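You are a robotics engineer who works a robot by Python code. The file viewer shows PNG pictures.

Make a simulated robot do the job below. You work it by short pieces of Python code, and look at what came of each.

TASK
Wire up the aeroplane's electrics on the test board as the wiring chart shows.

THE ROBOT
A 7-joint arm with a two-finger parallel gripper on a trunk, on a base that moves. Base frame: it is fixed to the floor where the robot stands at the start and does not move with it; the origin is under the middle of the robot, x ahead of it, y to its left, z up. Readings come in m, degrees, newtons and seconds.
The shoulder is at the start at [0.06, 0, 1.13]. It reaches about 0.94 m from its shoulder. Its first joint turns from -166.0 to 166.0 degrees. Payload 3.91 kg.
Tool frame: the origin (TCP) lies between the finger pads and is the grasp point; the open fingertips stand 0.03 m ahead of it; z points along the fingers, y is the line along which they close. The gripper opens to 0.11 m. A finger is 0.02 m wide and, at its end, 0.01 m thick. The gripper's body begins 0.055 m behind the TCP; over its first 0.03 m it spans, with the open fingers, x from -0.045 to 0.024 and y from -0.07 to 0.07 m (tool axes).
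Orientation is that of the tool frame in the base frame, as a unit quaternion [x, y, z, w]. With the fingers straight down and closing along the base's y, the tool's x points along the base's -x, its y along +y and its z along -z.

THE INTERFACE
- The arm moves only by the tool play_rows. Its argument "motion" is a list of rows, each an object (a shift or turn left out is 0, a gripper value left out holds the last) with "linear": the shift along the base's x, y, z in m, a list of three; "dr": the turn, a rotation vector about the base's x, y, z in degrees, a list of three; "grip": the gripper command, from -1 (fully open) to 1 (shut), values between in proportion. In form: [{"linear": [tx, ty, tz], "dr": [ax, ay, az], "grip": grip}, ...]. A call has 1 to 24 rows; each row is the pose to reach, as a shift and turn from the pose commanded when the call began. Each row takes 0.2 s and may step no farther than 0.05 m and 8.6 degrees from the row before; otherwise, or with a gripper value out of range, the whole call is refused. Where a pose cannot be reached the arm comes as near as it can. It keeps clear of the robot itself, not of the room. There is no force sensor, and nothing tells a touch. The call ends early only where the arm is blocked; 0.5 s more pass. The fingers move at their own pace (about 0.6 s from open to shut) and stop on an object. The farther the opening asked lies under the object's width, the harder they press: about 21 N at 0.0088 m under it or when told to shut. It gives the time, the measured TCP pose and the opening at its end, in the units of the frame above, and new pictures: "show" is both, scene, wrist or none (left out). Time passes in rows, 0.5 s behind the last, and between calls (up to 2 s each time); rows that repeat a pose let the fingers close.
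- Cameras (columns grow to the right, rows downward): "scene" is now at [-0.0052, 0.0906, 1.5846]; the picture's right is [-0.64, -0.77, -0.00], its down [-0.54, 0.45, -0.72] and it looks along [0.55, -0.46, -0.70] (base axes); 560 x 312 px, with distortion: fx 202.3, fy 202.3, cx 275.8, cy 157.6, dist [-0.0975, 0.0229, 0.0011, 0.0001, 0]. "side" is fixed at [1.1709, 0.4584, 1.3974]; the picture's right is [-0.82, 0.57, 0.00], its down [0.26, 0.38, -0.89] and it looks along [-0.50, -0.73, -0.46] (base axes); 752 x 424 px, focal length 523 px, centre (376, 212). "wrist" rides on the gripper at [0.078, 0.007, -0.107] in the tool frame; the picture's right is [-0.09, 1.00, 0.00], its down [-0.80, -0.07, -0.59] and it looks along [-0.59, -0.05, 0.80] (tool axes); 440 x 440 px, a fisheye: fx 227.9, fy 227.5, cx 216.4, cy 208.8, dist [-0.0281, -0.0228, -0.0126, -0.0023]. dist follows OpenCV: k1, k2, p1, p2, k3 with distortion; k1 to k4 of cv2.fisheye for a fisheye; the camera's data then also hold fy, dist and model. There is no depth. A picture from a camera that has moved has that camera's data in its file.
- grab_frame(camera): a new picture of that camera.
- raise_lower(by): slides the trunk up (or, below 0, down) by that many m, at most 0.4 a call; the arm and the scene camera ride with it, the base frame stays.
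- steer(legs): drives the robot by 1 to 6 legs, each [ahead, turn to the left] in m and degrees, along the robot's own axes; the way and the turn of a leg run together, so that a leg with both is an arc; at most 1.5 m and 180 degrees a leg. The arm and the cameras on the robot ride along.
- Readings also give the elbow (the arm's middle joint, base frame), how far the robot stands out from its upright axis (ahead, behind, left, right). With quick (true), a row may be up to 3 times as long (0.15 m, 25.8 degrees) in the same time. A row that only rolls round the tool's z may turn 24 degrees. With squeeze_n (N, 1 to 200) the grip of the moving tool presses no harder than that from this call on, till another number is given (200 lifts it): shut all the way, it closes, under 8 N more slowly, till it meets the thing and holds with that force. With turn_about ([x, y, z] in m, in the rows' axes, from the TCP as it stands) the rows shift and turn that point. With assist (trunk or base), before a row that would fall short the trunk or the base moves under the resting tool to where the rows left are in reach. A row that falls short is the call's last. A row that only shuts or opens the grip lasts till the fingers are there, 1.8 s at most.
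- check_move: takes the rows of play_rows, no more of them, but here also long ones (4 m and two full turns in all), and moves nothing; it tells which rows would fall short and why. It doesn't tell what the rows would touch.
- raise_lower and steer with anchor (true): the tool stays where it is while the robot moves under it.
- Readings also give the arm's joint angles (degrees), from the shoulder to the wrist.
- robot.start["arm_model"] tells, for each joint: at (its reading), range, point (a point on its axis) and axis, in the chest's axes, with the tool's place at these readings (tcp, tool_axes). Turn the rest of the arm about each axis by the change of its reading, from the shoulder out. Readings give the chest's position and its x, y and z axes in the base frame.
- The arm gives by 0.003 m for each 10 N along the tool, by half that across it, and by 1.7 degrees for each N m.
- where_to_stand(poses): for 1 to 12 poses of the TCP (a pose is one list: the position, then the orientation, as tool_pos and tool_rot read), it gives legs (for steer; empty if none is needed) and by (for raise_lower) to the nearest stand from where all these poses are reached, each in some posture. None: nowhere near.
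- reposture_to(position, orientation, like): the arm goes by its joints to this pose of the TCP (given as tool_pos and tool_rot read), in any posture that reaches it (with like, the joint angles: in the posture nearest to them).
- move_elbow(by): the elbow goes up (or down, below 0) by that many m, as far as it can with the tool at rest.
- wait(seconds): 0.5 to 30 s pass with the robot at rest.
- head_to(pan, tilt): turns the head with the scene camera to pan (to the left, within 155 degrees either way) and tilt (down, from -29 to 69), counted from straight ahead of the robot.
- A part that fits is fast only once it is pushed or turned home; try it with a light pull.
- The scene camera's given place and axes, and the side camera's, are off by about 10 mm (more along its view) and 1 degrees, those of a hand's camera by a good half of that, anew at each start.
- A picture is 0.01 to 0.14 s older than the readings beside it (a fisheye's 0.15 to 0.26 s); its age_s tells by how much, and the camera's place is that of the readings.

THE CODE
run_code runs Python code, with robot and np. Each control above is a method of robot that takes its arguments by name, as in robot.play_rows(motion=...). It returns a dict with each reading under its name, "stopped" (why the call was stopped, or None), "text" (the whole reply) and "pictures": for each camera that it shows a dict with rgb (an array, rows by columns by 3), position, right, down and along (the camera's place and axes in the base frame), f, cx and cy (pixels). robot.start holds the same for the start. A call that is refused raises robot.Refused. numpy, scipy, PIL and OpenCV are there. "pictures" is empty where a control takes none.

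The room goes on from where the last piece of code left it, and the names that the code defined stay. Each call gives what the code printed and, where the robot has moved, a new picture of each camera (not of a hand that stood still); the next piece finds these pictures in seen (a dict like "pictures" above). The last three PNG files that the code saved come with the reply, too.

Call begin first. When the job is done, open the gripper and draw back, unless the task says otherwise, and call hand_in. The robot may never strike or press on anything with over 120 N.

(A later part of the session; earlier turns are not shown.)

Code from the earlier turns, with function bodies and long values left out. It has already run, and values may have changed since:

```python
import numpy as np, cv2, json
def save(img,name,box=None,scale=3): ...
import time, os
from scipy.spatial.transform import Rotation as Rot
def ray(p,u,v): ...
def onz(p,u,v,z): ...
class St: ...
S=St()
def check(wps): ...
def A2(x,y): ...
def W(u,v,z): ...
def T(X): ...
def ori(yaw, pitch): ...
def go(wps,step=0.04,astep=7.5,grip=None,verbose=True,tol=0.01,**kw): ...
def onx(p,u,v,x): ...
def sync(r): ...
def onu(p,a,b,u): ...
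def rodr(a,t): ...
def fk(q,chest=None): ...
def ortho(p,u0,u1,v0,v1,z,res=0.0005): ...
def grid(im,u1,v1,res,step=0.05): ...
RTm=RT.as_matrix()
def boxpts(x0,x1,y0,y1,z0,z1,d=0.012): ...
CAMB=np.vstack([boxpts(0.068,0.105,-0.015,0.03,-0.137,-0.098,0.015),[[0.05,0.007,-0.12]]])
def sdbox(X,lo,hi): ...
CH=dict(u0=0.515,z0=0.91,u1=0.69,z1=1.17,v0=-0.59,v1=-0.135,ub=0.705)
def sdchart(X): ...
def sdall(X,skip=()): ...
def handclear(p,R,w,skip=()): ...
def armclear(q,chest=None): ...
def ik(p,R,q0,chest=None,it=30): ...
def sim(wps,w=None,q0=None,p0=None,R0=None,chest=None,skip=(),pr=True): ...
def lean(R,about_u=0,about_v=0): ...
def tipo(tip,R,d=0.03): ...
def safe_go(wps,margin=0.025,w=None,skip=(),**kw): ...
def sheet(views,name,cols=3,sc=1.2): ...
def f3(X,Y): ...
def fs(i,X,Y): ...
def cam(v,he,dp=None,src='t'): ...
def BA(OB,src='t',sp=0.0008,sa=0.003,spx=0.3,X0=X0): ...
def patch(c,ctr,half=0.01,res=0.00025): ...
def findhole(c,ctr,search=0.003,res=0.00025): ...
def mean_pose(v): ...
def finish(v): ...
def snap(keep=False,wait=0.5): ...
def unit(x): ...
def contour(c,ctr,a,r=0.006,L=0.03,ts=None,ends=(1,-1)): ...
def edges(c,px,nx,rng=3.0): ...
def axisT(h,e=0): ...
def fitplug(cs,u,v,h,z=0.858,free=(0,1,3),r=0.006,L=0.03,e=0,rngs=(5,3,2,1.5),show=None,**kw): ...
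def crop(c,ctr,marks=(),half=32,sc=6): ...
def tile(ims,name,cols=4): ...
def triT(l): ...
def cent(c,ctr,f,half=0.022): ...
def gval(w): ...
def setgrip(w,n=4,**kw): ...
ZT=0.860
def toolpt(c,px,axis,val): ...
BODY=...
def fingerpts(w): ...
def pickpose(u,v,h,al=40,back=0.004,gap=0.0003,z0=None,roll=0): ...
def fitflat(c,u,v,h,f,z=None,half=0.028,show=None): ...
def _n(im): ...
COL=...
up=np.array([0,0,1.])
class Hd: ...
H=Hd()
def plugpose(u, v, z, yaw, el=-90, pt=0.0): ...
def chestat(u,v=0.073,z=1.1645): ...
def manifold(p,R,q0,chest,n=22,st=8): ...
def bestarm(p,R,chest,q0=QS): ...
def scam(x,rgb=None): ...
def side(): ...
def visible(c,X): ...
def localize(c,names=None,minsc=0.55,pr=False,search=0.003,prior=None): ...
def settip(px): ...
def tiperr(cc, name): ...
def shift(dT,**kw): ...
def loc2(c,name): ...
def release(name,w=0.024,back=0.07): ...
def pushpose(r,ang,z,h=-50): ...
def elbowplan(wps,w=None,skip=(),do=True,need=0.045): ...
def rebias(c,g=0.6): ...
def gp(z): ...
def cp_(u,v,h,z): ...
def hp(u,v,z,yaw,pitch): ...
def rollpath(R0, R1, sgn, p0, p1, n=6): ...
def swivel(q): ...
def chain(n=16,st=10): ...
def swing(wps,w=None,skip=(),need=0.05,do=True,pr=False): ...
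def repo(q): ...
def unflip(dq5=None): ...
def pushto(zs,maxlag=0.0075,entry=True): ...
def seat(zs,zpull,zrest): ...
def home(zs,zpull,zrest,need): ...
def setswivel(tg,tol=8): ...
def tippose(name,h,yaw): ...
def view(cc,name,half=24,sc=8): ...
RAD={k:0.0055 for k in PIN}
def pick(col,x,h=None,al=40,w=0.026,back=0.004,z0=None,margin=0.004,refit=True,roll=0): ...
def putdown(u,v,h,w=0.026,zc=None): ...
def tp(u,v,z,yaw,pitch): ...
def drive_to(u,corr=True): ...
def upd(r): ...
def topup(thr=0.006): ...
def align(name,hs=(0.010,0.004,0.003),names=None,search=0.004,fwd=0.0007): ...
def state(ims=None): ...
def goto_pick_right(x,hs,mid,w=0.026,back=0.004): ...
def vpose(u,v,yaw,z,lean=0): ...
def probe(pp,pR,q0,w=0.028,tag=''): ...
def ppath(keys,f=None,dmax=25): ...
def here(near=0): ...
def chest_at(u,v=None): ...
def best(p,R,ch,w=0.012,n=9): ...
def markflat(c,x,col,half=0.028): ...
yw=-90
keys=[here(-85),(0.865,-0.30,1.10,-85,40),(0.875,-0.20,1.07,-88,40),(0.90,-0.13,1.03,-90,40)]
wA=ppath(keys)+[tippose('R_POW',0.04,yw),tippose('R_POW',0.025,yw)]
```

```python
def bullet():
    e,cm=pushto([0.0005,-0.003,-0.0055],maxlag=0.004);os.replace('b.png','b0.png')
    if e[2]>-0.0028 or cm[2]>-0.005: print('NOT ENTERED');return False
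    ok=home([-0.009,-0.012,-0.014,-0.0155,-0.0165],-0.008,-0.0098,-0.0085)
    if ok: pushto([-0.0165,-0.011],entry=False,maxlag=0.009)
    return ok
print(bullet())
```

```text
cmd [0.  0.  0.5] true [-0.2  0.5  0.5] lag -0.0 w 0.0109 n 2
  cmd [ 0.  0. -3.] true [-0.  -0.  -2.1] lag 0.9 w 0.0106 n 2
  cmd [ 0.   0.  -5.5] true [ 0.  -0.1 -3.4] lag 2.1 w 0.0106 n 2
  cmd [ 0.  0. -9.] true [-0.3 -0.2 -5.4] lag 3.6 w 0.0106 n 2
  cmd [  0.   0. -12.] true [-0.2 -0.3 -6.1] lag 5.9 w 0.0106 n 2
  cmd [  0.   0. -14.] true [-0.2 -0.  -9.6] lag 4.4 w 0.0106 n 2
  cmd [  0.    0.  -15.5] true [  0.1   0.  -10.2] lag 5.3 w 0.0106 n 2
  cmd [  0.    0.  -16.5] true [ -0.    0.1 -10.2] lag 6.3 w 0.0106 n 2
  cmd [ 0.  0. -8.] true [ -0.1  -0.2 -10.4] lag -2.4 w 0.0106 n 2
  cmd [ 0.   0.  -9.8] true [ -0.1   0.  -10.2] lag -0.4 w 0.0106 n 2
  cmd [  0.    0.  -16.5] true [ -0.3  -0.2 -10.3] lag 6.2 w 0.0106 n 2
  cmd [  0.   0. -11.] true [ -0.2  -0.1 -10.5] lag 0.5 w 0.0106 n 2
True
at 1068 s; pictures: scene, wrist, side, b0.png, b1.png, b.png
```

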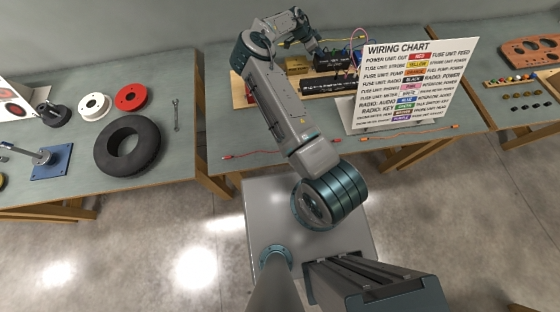

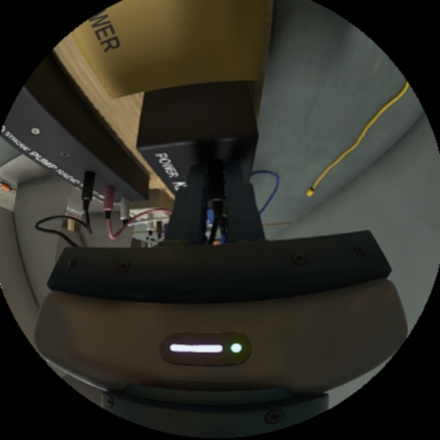

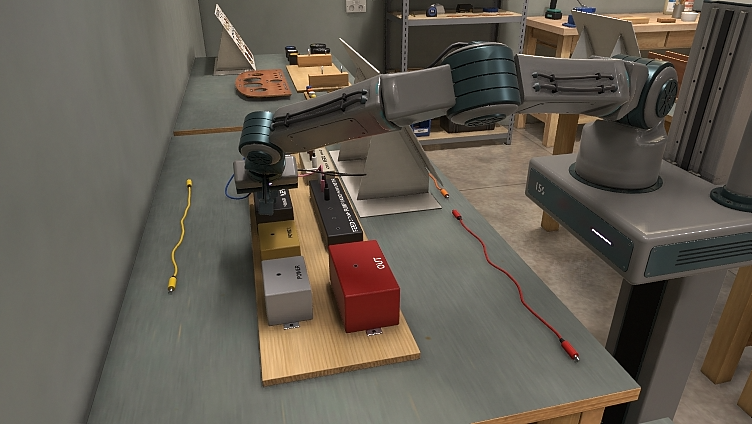

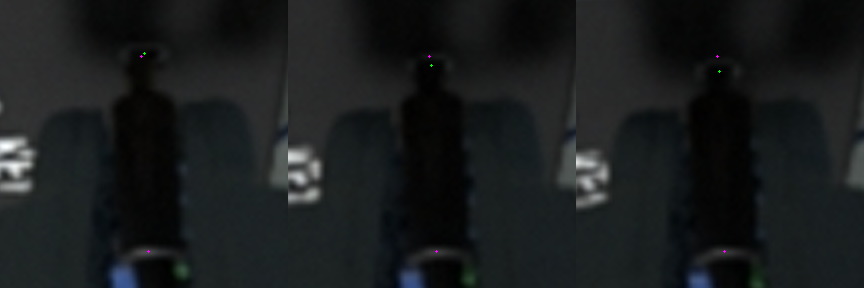

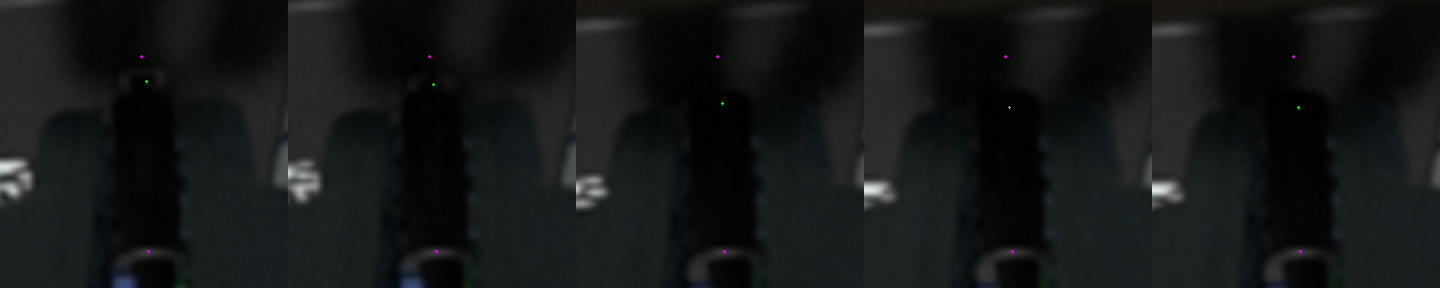

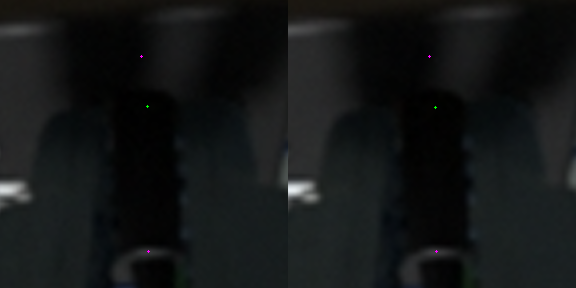

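```python
release('R_POW');c=snap();save(c['rgb'],'w.png',(90,50,330,260),3)
topup(0.003)
wv=[(S.cp+W(0,0.03,0.05),S.cR),hp(0.75,0.03,1.10,-90,25),hp(0.56,-0.02,1.02,-90,25)]
sim(wv)
if safe_go(wv,step=0.035,margin=0.02):
    c=snap();s=side();save(c['rgb'],'w2.png',scale=2);save(s['rgb'],'s.png',(200,60,500,280),3.5)
```

```text
sim: ikerr 0.0 q [-68.  36. -78. 143.  22.  28.  64.] {'finger': (0.0596, 'plug R_POW'), 'body': (0.1183, 'chart'), 'cam': (0.1055, 'strobe'), 'wrist': (0.158, 'chart'), 'arm': (0.1892, 'chart')}
at T [ 0.5602 -0.0053  1.0474] err mm [-0.2 -0.   0.9] 0.21 w 0.0238 q [-68.   35.5 -78.4 142.7  21.8  27.5  64.2]
at 1075 s; pictures: scene, wrist, side, w.png, w2.png, s.png
```

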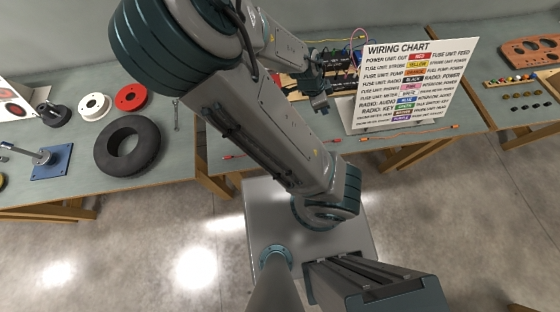

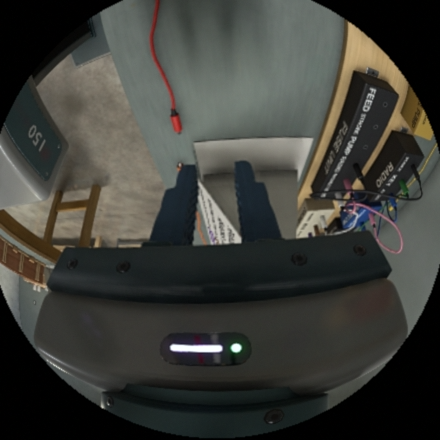

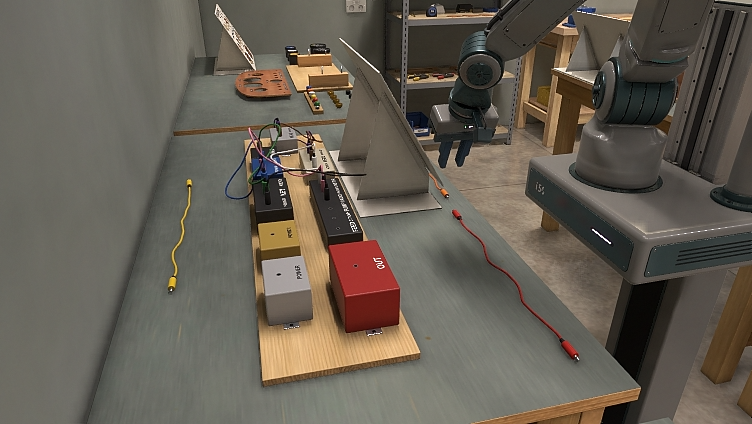

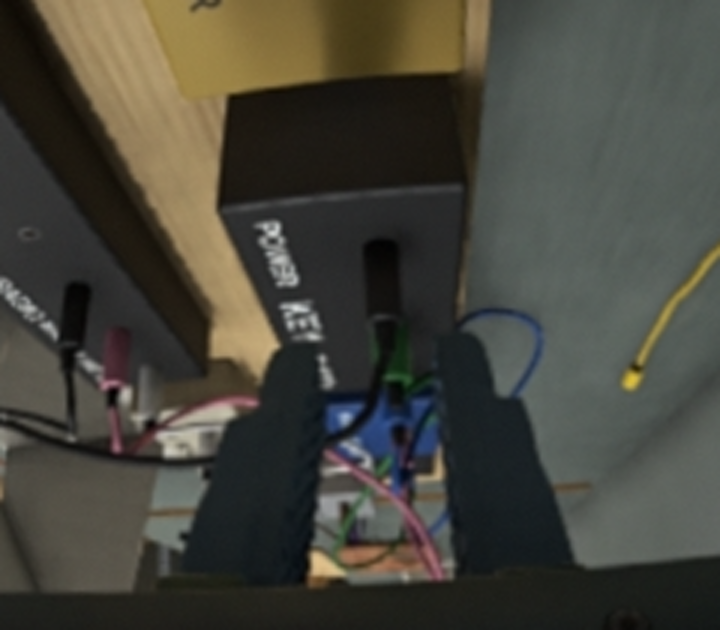

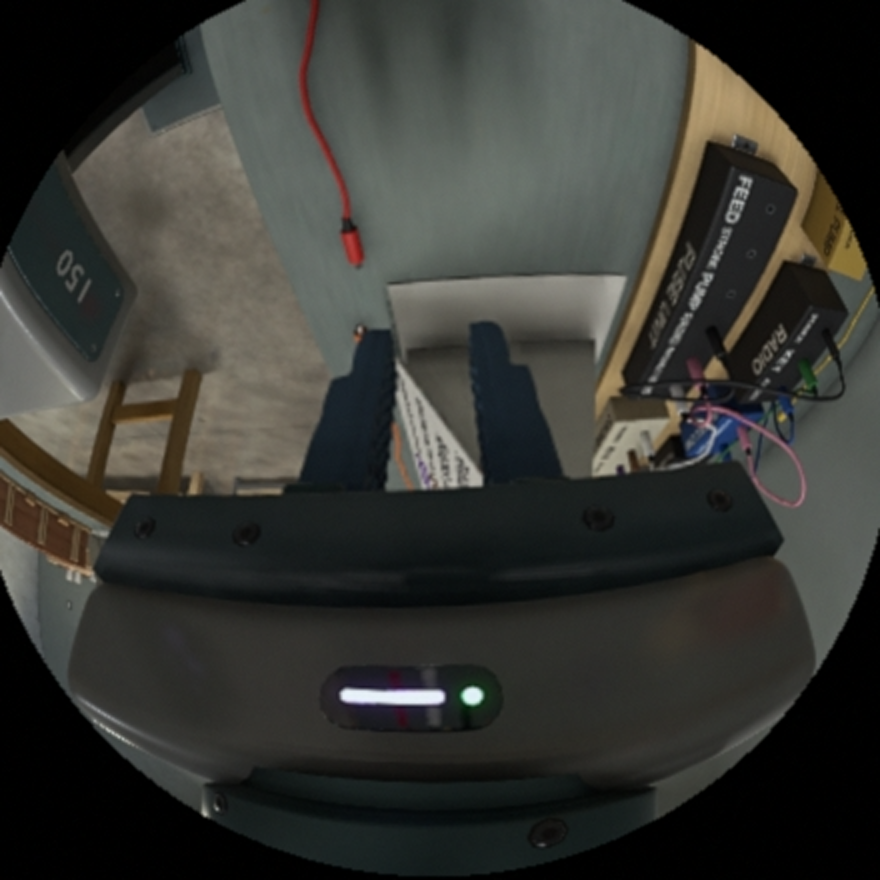

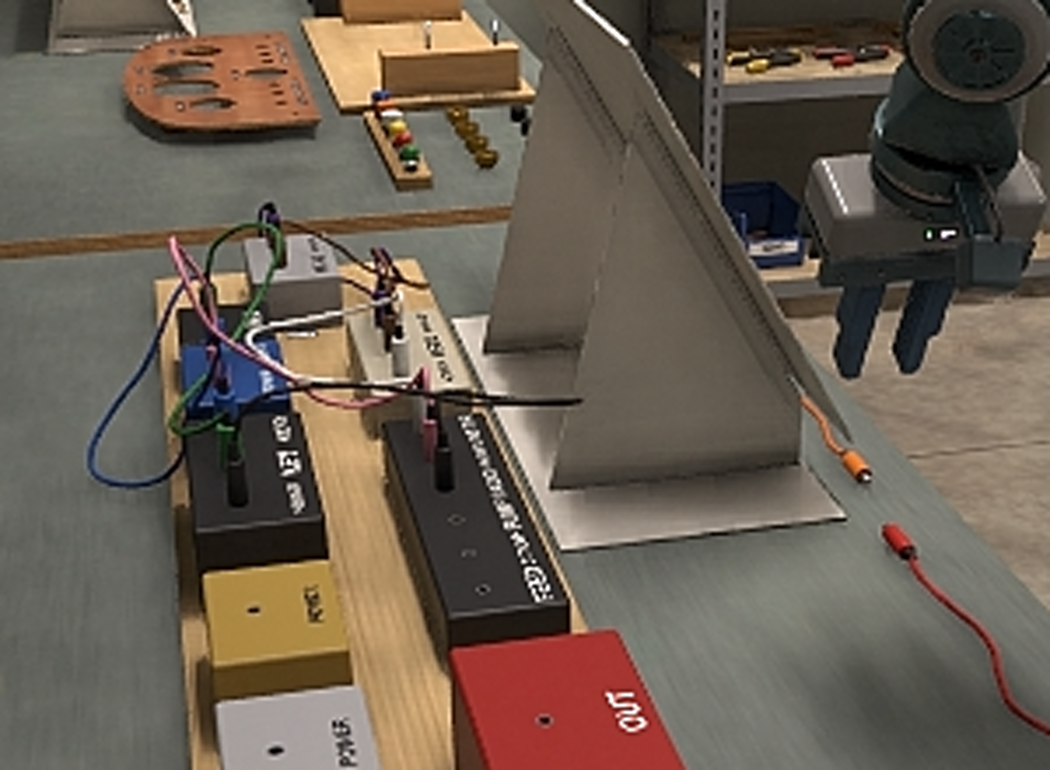

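```python
print(CH)
drive_to(0.08)
c=snap();s=side();save(c['rgb'],'w.png',(130,60,330,260),5);save(s['rgb'],'s.png',(410,150,480,230),12)
print(here(-90))
```

```text
{'u0': 0.515, 'z0': 0.914, 'u1': 0.68, 'z1': 1.176, 'v0': -0.572, 'v1': -0.136, 'ub': 0.712}
base None [0.078  0.0718 1.1652] heading 0.21
[  0.437   -0.0208   1.0216 -90.1167  25.089 ]
at 1077 s; pictures: scene, wrist, side, w.png, s.png
```

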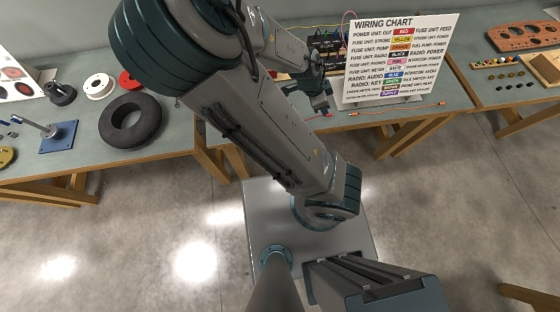

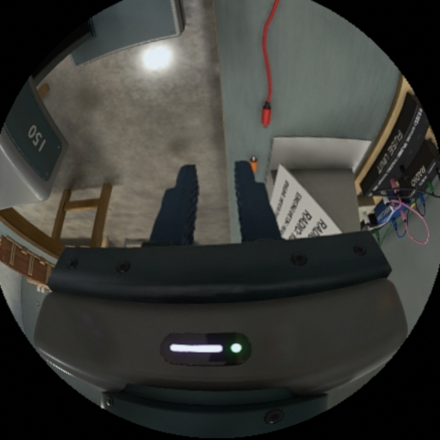

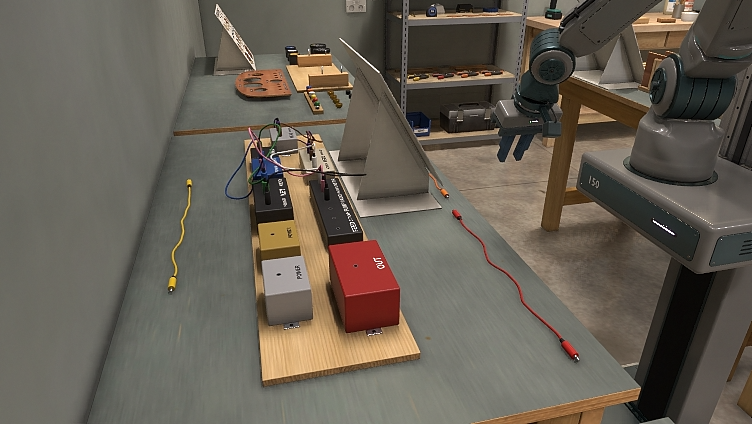

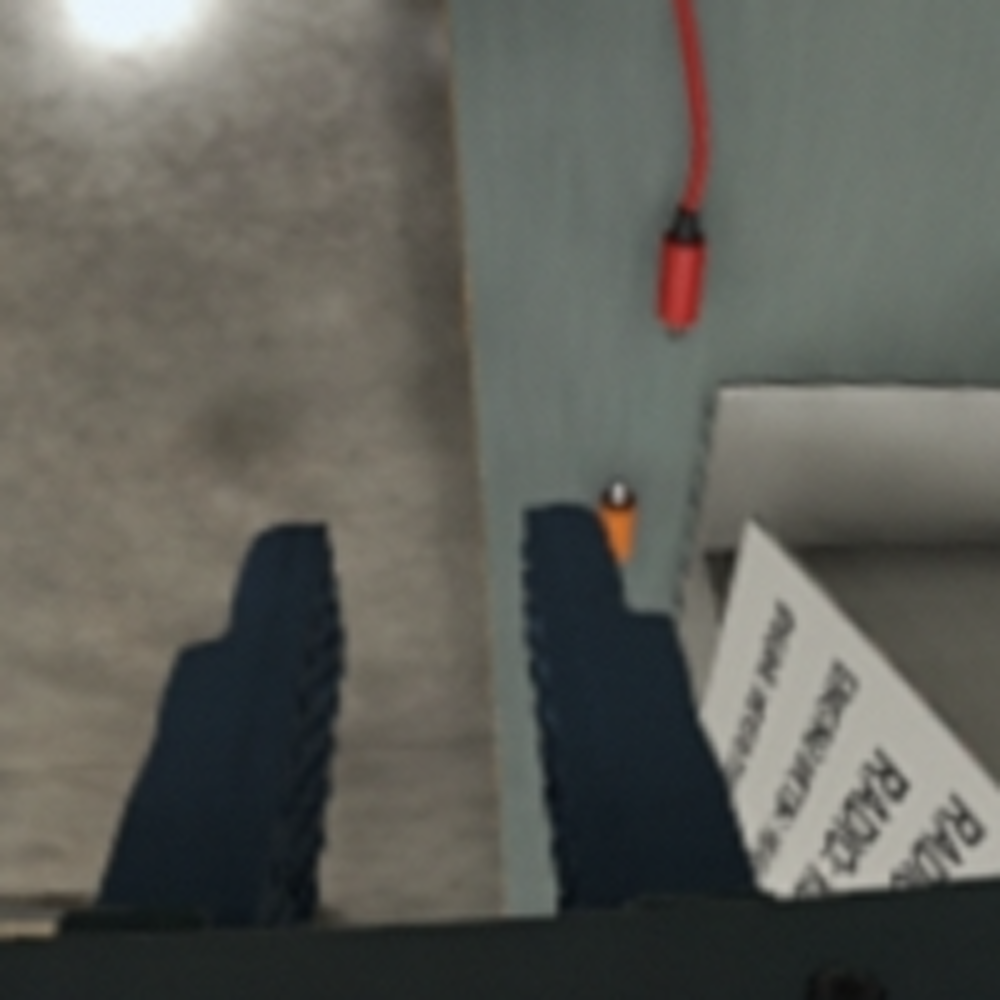

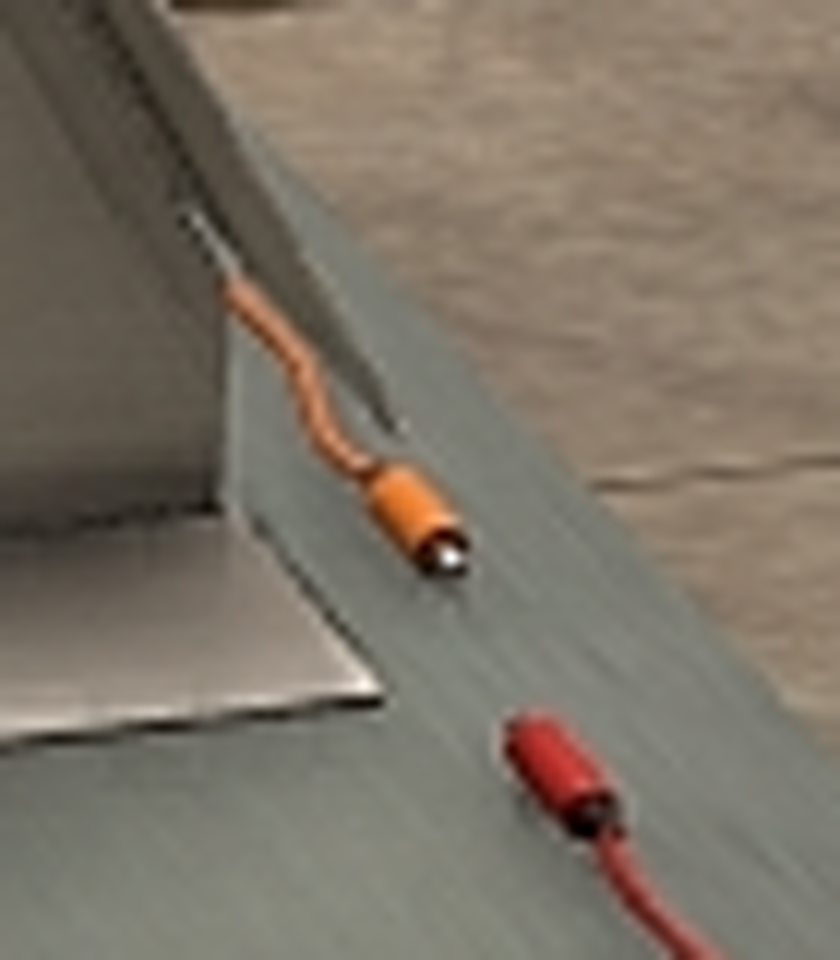

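```python
print('corner',triT([ray(c,130+751/5-0.4,60+519/5-0.4),ray(s,410+398/12-0.46,150+438/12-0.46)]))
print('tip',T(onz(c,130+619/5-0.4,60+482/5-0.4,ZT+0.0055)),T(onz(s,410+452/12-0.46,150+562/12-0.46,ZT+0.0055)))
print('base corner',T(onz(c,130+720/5,60+388/5,ZT+0.004)))
print('red',T(onz(c,130+680/5,60+283/5,ZT+0.0055)))
print(len(BODY),BODY.min(0),BODY.max(0));print(BODY[BODY[:,0]<-0.03].min(0),BODY[BODY[:,0]<-0.03].max(0),CAMB.min(0),CAMB.max(0))
```

```text
corner (array([ 0.5216, -0.1427,  0.9133]), [0.0002, 0.0002])
tip [ 0.4919 -0.1792  0.8655] [ 0.4922 -0.1837  0.8655]
base corner [ 0.5223 -0.1394  0.864 ]
red [ 0.5059 -0.0957  0.8655]
202 [-0.045 -0.057 -0.105] [ 0.024  0.057 -0.055]
[-0.045 -0.035 -0.1  ] [-0.0335  0.035  -0.055 ] [ 0.05  -0.015 -0.137] [ 0.105  0.03  -0.098]
at 1077 s; pictures: none, as the robot has not moved
```

```python
CH['u0']=0.519;CH['v1']=-0.140
def gpose(u,v,yaw,pitch,lean,w=0.02,gap=0.0004):
    R=ori(yaw,pitch);R=Rot.from_rotvec(RTm@axisT(yaw)*np.radians(lean))*R
    F=R.apply(fingerpts(w));zmin=F[:,2].min()
    # lowest edge of the fingers' ends
    xe=0.0 if abs(pitch)<5 else (0.01 if pitch>0 else -0.01)
    p=W(u,v,0)-R.apply([xe,0,0.03]);p[2]=ZT+gap-zmin
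    return p,R
res=[]
for yaw in list(range(-90,-54,5))+list(range(90,126,5))+list(range(60,90,5))+list(range(-120,-90,5)):
  for pitch in range(-55,56,5):
    for lean in(-8,-4,0,4,8):
        p,R=gpose(0.492,-0.200,yaw,pitch,lean);cl=handclear(p,R,0.02,())
        res.append((min(cl['body'][0],cl['cam'][0],cl['wrist'][0]),yaw,pitch,lean,cl))
for yaw in sorted(set(r[1] for r in res)):
    for ln in(0,4,8):
        b=max([r for r in res if r[1]==yaw and abs(r[3])==ln],key=lambda r:r[0]);print(b[:4],end=' ')
    print()
```

```text
(0.0114, -120, -55, 0) (0.0159, -120, -40, 4) (0.0223, -120, -35, 8) 
(0.0043, -115, -35, 0) (0.0109, -115, -35, 4) (0.0174, -115, -30, 8) 
(-0.0004, -110, -30, 0) (0.0063, -110, -30, 4) (0.0134, -110, -25, 8) 
(-0.0045, -105, -25, 0) (0.0024, -105, -25, 4) (0.0103, -105, -20, 8) 
(-0.0079, -100, -20, 0) (0.0001, -100, -15, 4) (0.0075, -100, -15, 8) 
(-0.0096, -95, -10, 0) (-0.002, -95, -10, 4) (0.0057, -95, -10, 8) 
(-0.0087, -90, 55, 0) (-0.0022, -90, 0, 4) (0.0056, -90, 0, 8) 
(-0.004, -85, 55, 0) (-0.002, -85, 10, 4) (0.0056, -85, 10, 8) 
(-0.004, -80, 55, 0) (0.0018, -80, 50, 4) (0.0075, -80, 15, 8) 
(-0.0012, -75, 45, 0) (0.0059, -75, 50, 4) (0.0103, -75, 20, 8) 
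(0.0034, -70, 50, 0) (0.0102, -70, 50, 4) (0.0142, -70, 45, 8) 
(0.009, -65, 50, 0) (0.0135, -65, 45, 4) (0.0192, -65, 45, 8) 
(0.0116, -60, 45, 0) (0.0186, -60, 45, 4) (0.0242, -60, 45, 8) 
(0.0166, -55, 45, 0) (0.023, -55, 45, 4) (0.0278, -55, 40, 8) 
(0.01, 60, 45, 0) (0.0159, 60, 40, -4) (0.0223, 60, 35, -8) 
(0.0043, 65, 35, 0) (0.0108, 65, 35, -4) (0.0174, 65, 30, -8) 
(-0.0004, 70, 30, 0) (0.0063, 70, 30, -4) (0.0134, 70, 25, -8) 
(-0.0045, 75, 25, 0) (0.0023, 75, 20, -4) (0.0103, 75, 20, -8) 
(-0.0079, 80, 15, 0) (0.0001, 80, 15, -4) (0.0075, 80, 15, -8) 
(-0.0096, 85, 10, 0) (-0.002, 85, 10, -4) (0.0056, 85, 10, -8) 
(-0.0099, 90, -55, 0) (-0.0022, 90, 0, -4) (0.0056, 90, 0, -8) 
(-0.0051, 95, -55, 0) (-0.002, 95, -10, -4) (0.0057, 95, -10, -8) 
(-0.0007, 100, -55, 0) (0.0013, 100, -50, -4) (0.0075, 100, -15, -8) 
(0.0032, 105, -55, 0) (0.006, 105, -55, -4) (0.0117, 105, -55, -8) 
(0.0075, 110, -55, 0) (0.0115, 110, -55, -4) (0.0171, 110, -55, -8) 
(0.0128, 115, -55, 0) (0.0171, 115, -55, -4) (0.0204, 115, -50, -8) 
(0.0183, 120, -55, 0) (0.0202, 120, -50, -4) (0.0258, 120, -50, -8) 
(0.0205, 125, -55, 0) (0.0252, 125, -50, -4) (0.0292, 125, -45, -8)
at 1077 s; pictures: none, as the robot has not moved
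```

```python
def chartclear(p,R,w):
    Rm=RTm.T@R.as_matrix();pt=RTm.T@p
    return [round(float((sdchart(P@Rm.T+pt)-r).min()),4) for P,r in((fingerpts(w),0),(BODY,0),(CAMB,0),(np.array([[0,0,-0.125],[0,0,-0.15],[0,0,-0.18],[0,0,-0.205]]),np.array([0.045,0.048,0.055,0.068])))]
def opose(u,v,yaw,pitch,lean,w,back=0.011):
    n=axisT(yaw+90)[:2];n=n*np.sign(n[0]);ct=np.array([u,v])-(w/2-back)*n
    return gpose(ct[0],ct[1],yaw,pitch,lean,w),ct
for yaw in(-90,-80,-72,-100,-108):
    for w in(0.045,0.055):
        o=[]
        for pitch in range(-50,51,5):
            (p,R),ct=opose(0.492,-0.200,yaw,pitch,3,w,back=0.009+0.008*abs(np.sin(np.radians(yaw+90))));cc=chartclear(p,R,w);o.append((min(cc),pitch,cc,ct))
        print(yaw,w,max(o,key=lambda r:r[0]))
print(fingerpts(0.05)[:,1].max())
```

```text
-90 0.045 (0.0046, -5, [0.0046, 0.007, 0.0578, 0.049], array([ 0.4785, -0.2   ]))
-90 0.055 (0.0046, -5, [0.0046, 0.0115, 0.0622, 0.0535], array([ 0.4735, -0.2   ]))
-80 0.045 (0.0054, 50, [0.0054, 0.0057, 0.0837, 0.0507], array([ 0.4801, -0.2021]))
-80 0.055 (0.0054, 50, [0.0054, 0.01, 0.0851, 0.0541], array([ 0.4751, -0.203 ]))
-72 0.045 (0.0034, 50, [0.0034, 0.0132, 0.0908, 0.0586], array([ 0.4815, -0.2034]))
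-72 0.055 (0.0034, 50, [0.0034, 0.0169, 0.0924, 0.0619], array([ 0.4768, -0.205 ]))
-100 0.045 (0.0037, -35, [0.0038, 0.0037, 0.0662, 0.0473], array([ 0.4801, -0.1979]))
-100 0.055 (0.0043, -40, [0.0043, 0.006, 0.0717, 0.0492], array([ 0.4751, -0.197 ]))
-108 0.045 (0.0034, -50, [0.0034, 0.0081, 0.0728, 0.0498], array([ 0.4815, -0.1966]))
-108 0.055 (0.0034, -50, [0.0034, 0.0129, 0.077, 0.0541], array([ 0.4768, -0.195 ]))
0.04
at 1077 s; pictures: none, as the robot has not moved
```

```python
topup(0.003);setgrip(0.052)
p,R=gpose(0.475,-0.203,-90,0,2.5,0.052);print(T(R.apply([0,0,1])),T(p),chartclear(p,R,0.052))
wv=[(p+W(-0.035,0.05,0.09),R),(p+W(-0.02,0,0.05),R),(p+W(-0.003,0,0.022),R)]
sim(wv+[(p,R)])
if safe_go(wv,step=0.02,margin=0.006):
    c=snap();rebias(c,0.6);s=side();save(c['rgb'],'w.png',(130,70,340,280),4.5);save(s['rgb'],'s.png',(390,90,510,230),7)
    sh=[];x,sc=fitflat(c,0.492,-0.203,90,COL['orange'],z=ZT+RAD['orange'],show=sh);print(x,sc);tile(sh,'a.png')
```

```text
[ 0.0436  0.     -0.999 ] [ 0.4737 -0.203   0.8919] [0.0043, 0.0099, 0.0561, 0.0507]
sim: ikerr 0.0001 q [ 23.  45. -21. 120.  48.  22.   7.] {'finger': (0.0004, 'table'), 'body': (0.0099, 'chart'), 'cam': (0.0561, 'chart'), 'wrist': (0.0507, 'chart'), 'arm': (0.079, 'chart')}
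at T [ 0.47   -0.2031  0.9144] err mm [-0.7 -0.1  0.5] 0.14 w 0.0517 q [ 20.2  42.1 -24.4 120.8  46.4  24.8   8.3]
[ 0.491 -0.203 90.   ] 0.74
at 1083 s; pictures: scene, wrist, side, w.png, s.png, a.png
```

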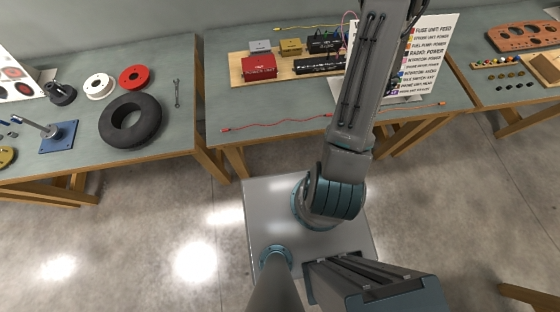

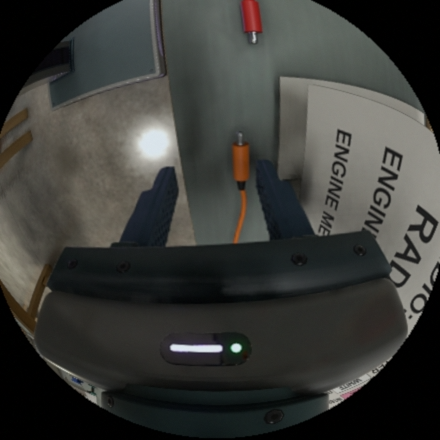

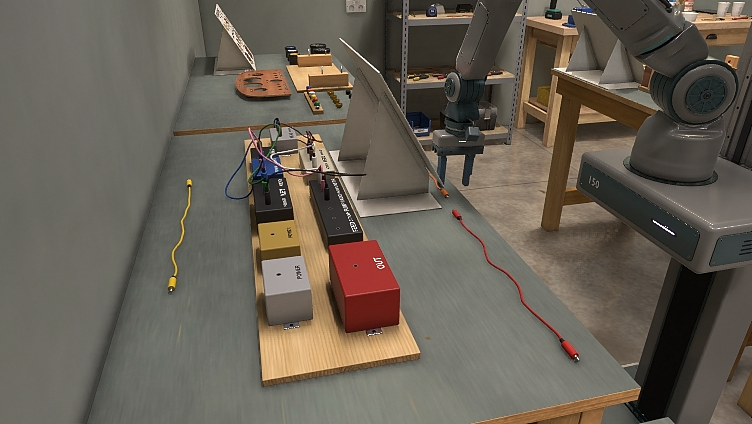

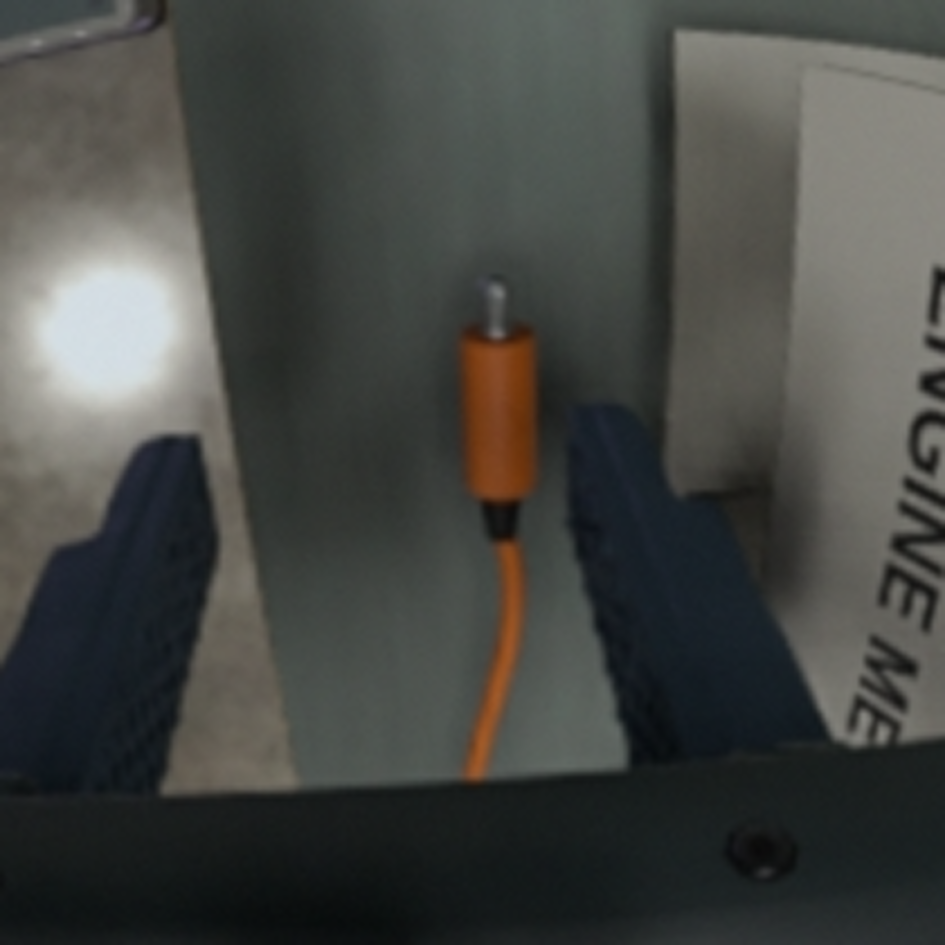

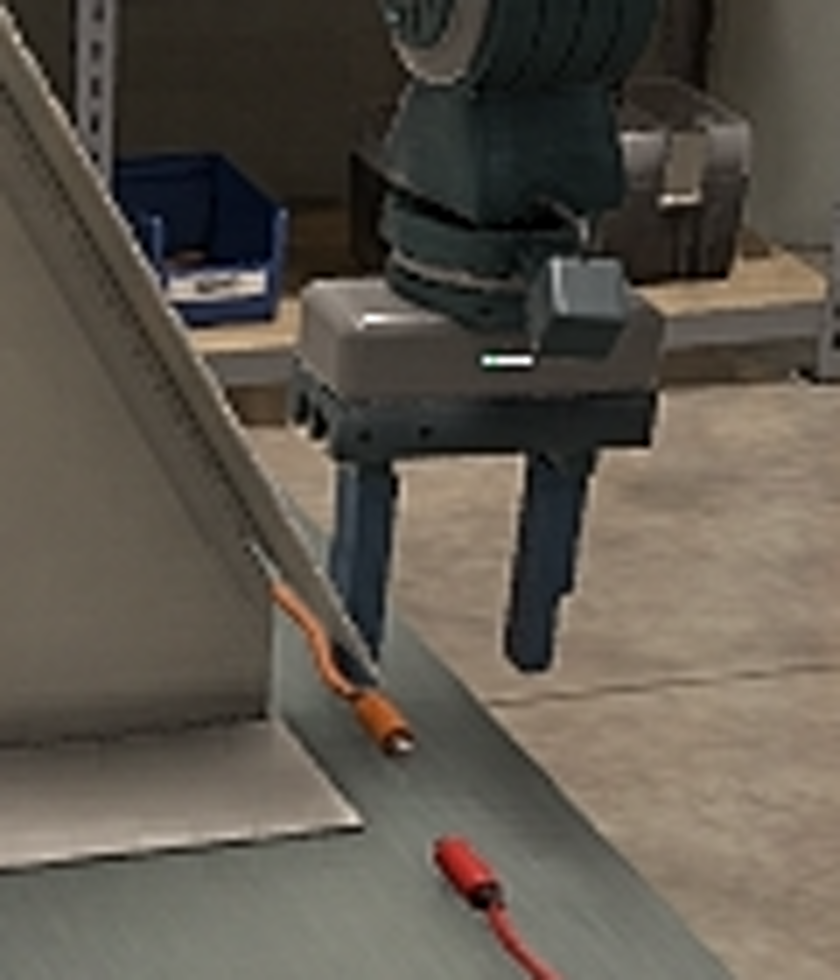

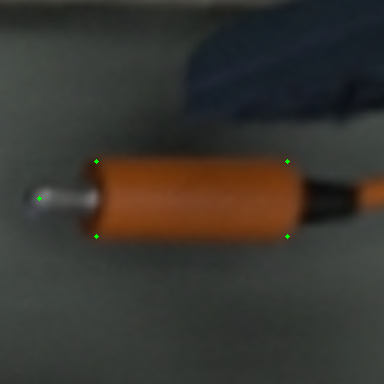

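```python
print([T(onz(c,130+a/4.5-0.4,70+b/4.5-0.4,0.9133)) for a,b in((806,66),(788,350),(770,560))])
p,R=gpose(0.4735,-0.2035,-90,0,2.5,0.052)
go([(p+0.012*up,R)],step=0.006,verbose=False);c=snap();rebias(c,0.5);print(np.round(T(c['mp']-p)*1000,1))
go([(p+0.0003*up,R)],step=0.005,verbose=False);c0=snap();print(np.round(T(c0['mp']-p)*1000,1))
for w in(0.044,0.036,0.028,0.020): setgrip(w,1)
c1=snap()
tile([crop(k,np.array([225,164]),[],half=70,sc=3) for k in (c,c0,c1)],'a.png')
```

```text
[array([ 0.5203, -0.1399,  0.9133]), array([ 0.5196, -0.174 ,  0.9133]), array([ 0.5204, -0.2035,  0.9133])]
[-0.2 -0.9 11.8]
[ 0.1 -0.5  0.4]
at 1087 s; pictures: scene, wrist, side, a.png
```

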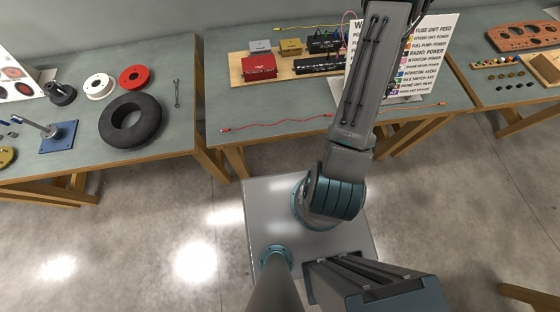

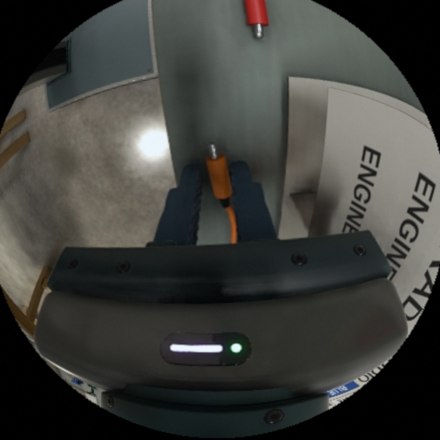

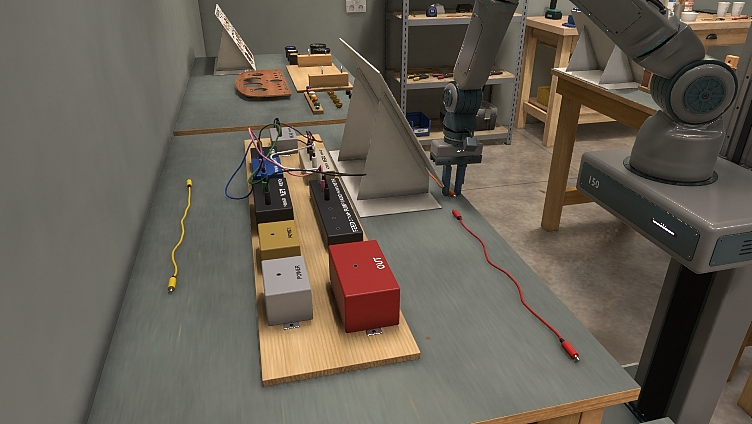

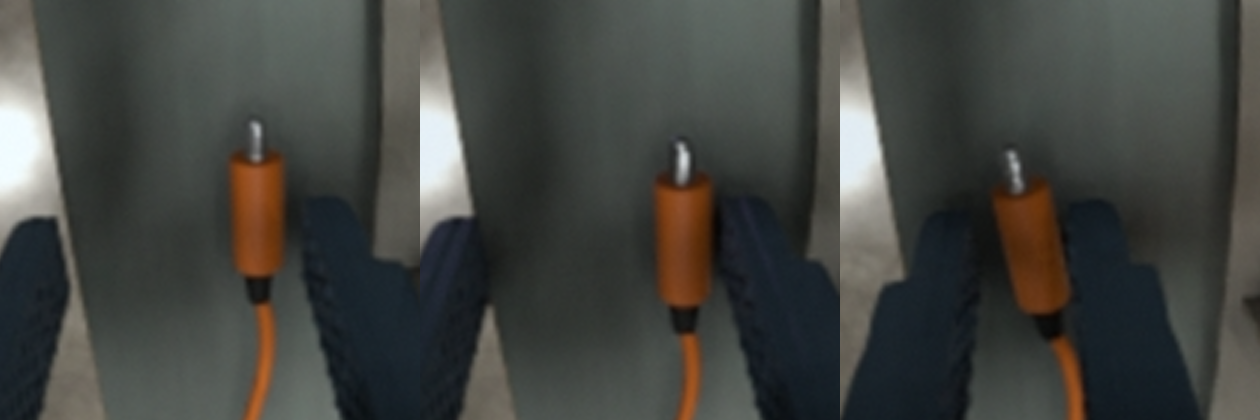

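```python
go([(p-0.0004*up,R)],step=0.005,verbose=False);setgrip(0.014,1);print(setgrip(0.0,5))
go([(p+W(-0.005,0,0.025),R)],step=0.01,verbose=False);c=snap();save(c['rgb'],'w.png',(160,100,280,240),4)
H.col='orange';H.c=np.array([0,0.0003,0.0265])
def lp(u,v,z,yaw,lean):
    R=Rot.from_rotvec(RTm@np.array([0,-np.radians(lean),0]))*ori(yaw,0);return W(u,v,z)-R.apply(H.c),R
keysO=[(0.4685,-0.2035,0.891,-90,2.5),(0.465,-0.21,0.98,-90,10),(0.475,-0.21,1.10,-90,20),(0.485,-0.17,1.22,-90,30),(0.49,-0.08,1.31,-90,35),(0.50,-0.02,1.33,-90,35)]
sim(ppath(keysO,lp))
```

```text
0.0107
sim: ikerr 0.0 q [ 13. -22.  -6. 120.  11.  49.  66.] {'finger': (0.036, 'chart'), 'body': (0.0434, 'chart'), 'cam': (0.0901, 'chart'), 'wrist': (0.0851, 'chart'), 'arm': (0.1155, 'chart')}
at 1091 s; pictures: scene, wrist, side, w.png
```

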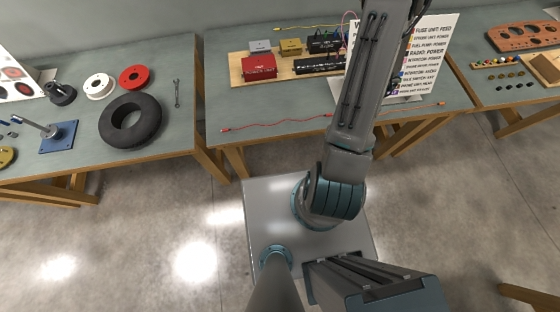

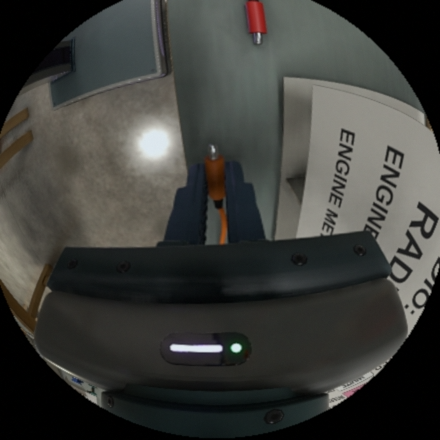

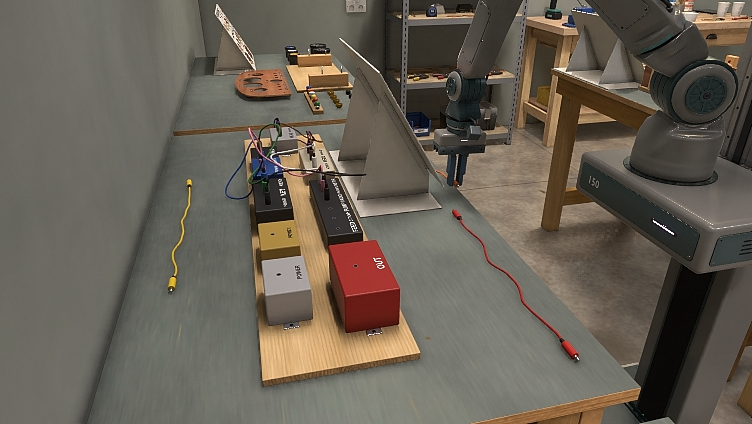

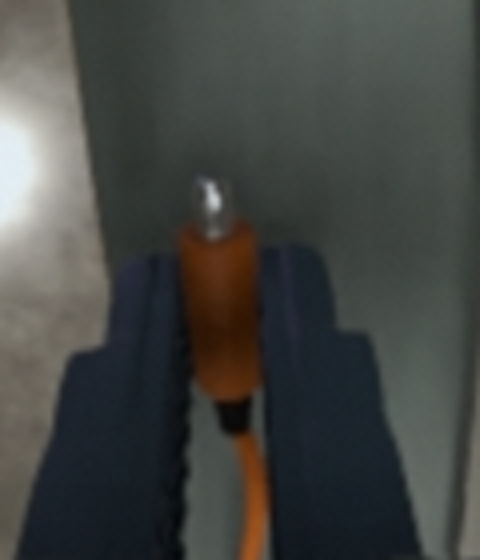

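```python
keysO=[(0.4685,-0.2035,0.891,-90,2.5),(0.468,-0.22,0.98,-90,10),(0.478,-0.24,1.10,-90,20),(0.49,-0.20,1.23,-90,25),(0.495,-0.10,1.31,-90,25),(0.50,0.0,1.32,-90,25),(0.60,0.04,1.32,-90,25)]
if safe_go(ppath(keysO[:3],lp),step=0.02,margin=0.02):
    setswivel(50)
    for i in(4,5,6,7): sim(ppath(keysO[2:i],lp))
    s=side();save(s['rgb'],'s.png',(380,30,560,240),4)
```

```text
at T [ 0.4688 -0.2394  1.1243] err mm [ 0.2  0.6 -0.5] 0.41 w 0.0107 q [ 22.3  15.2 -31.9 119.3  37.   41.1  10.8]
swivel 43 [-11.3  40.4 -82.4 119.5  67.8  66.3 -12.9]
sim: ikerr 0.0 q [ -31.   33. -103.  114.   59.   75.    1.] {'finger': (0.1262, 'chart'), 'body': (0.1662, 'chart'), 'cam': (0.2167, 'chart'), 'wrist': (0.2115, 'chart'), 'arm': (0.231, 'table')}
sim: ikerr 0.0 q [ -53.   40. -125.  112.   57.   87.   12.] {'finger': (0.1262, 'chart'), 'body': (0.1662, 'chart'), 'cam': (0.2167, 'chart'), 'wrist': (0.2115, 'chart'), 'arm': (0.231, 'table')}
sim: ikerr 0.0 q [ -65.   51. -133.  116.   59.   94.   21.] {'finger': (0.1262, 'chart'), 'body': (0.1662, 'chart'), 'cam': (0.2167, 'chart'), 'wrist': (0.2115, 'chart'), 'arm': (0.231, 'table')}
sim: ikerr 0.0 q [ -60.   53. -121.  103.   67.   92.   34.] {'finger': (0.1262, 'chart'), 'body': (0.1662, 'chart'), 'cam': (0.2167, 'chart'), 'wrist': (0.2115, 'chart'), 'arm': (0.231, 'table')}
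at 1099 s; pictures: scene, wrist, side, s.png
```

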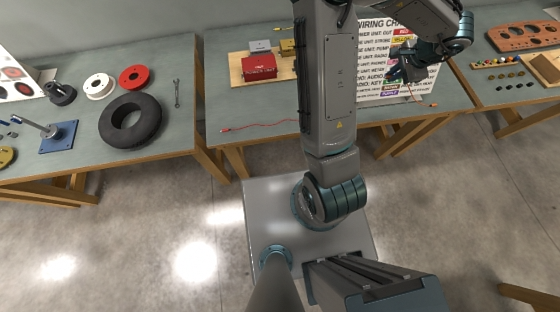

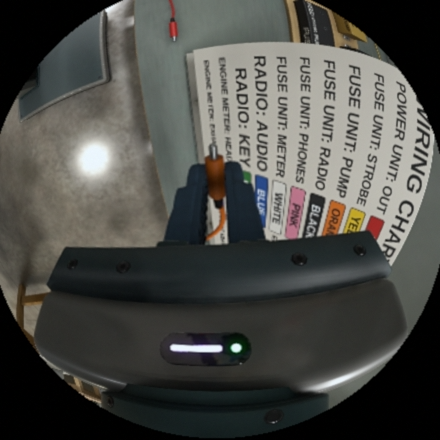

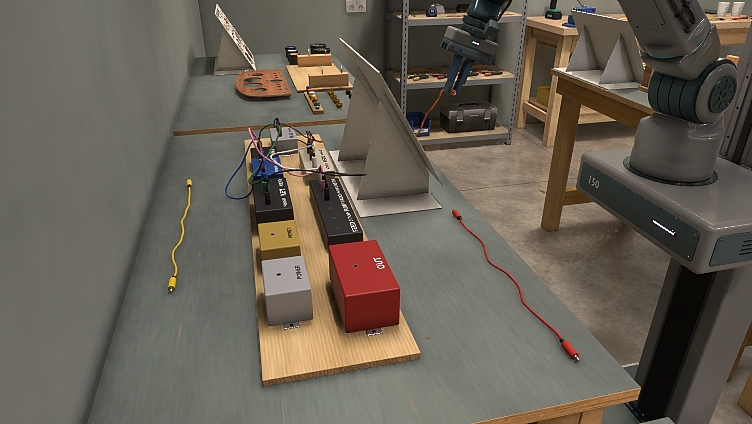

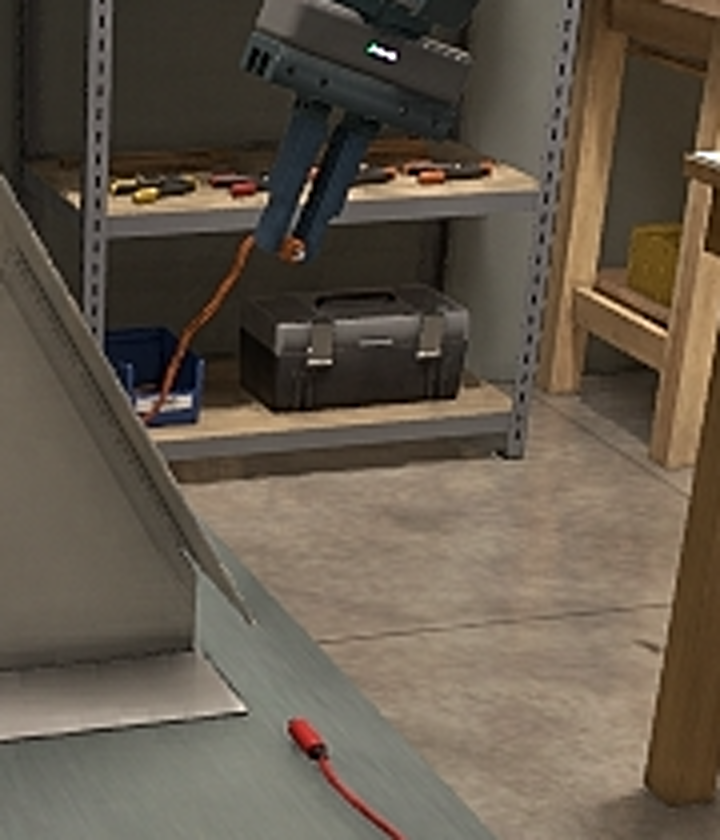

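```python
keysO=[(0.478,-0.24,1.10,-90,20),(0.485,-0.24,1.23,-90,25),(0.487,-0.20,1.32,-90,25)]
if safe_go(ppath(keysO,lp),step=0.015,margin=0.02):
    upd(robot.wait(seconds=1));keysO=[keysO[-1],(0.487,0.0,1.335,-90,25),(0.52,0.04,1.335,-90,25),(0.61,0.06,1.335,-90,25)]
    if safe_go(ppath(keysO,lp),step=0.012,margin=0.02):
        c=snap(wait=2);s=side();save(s['rgb'],'s.png',(330,0,600,300),3);save(c['rgb'],'w.png',scale=2)
```

```text
at T [ 0.4763 -0.2005  1.3457] err mm [ 0.8 -0.5  1.8] 0.21 w 0.0106 q [ -31.8   31.4 -110.1  101.5   54.1   86.6    8.3]
at T [0.5997 0.06   1.36  ] err mm [1.2 0.  1.1] 0.32 w 0.0106 q [ -62.7   50.6 -119.8   98.9   64.4   91.    39.4]
at 1113 s; pictures: scene, wrist, side, s.png, w.png
```

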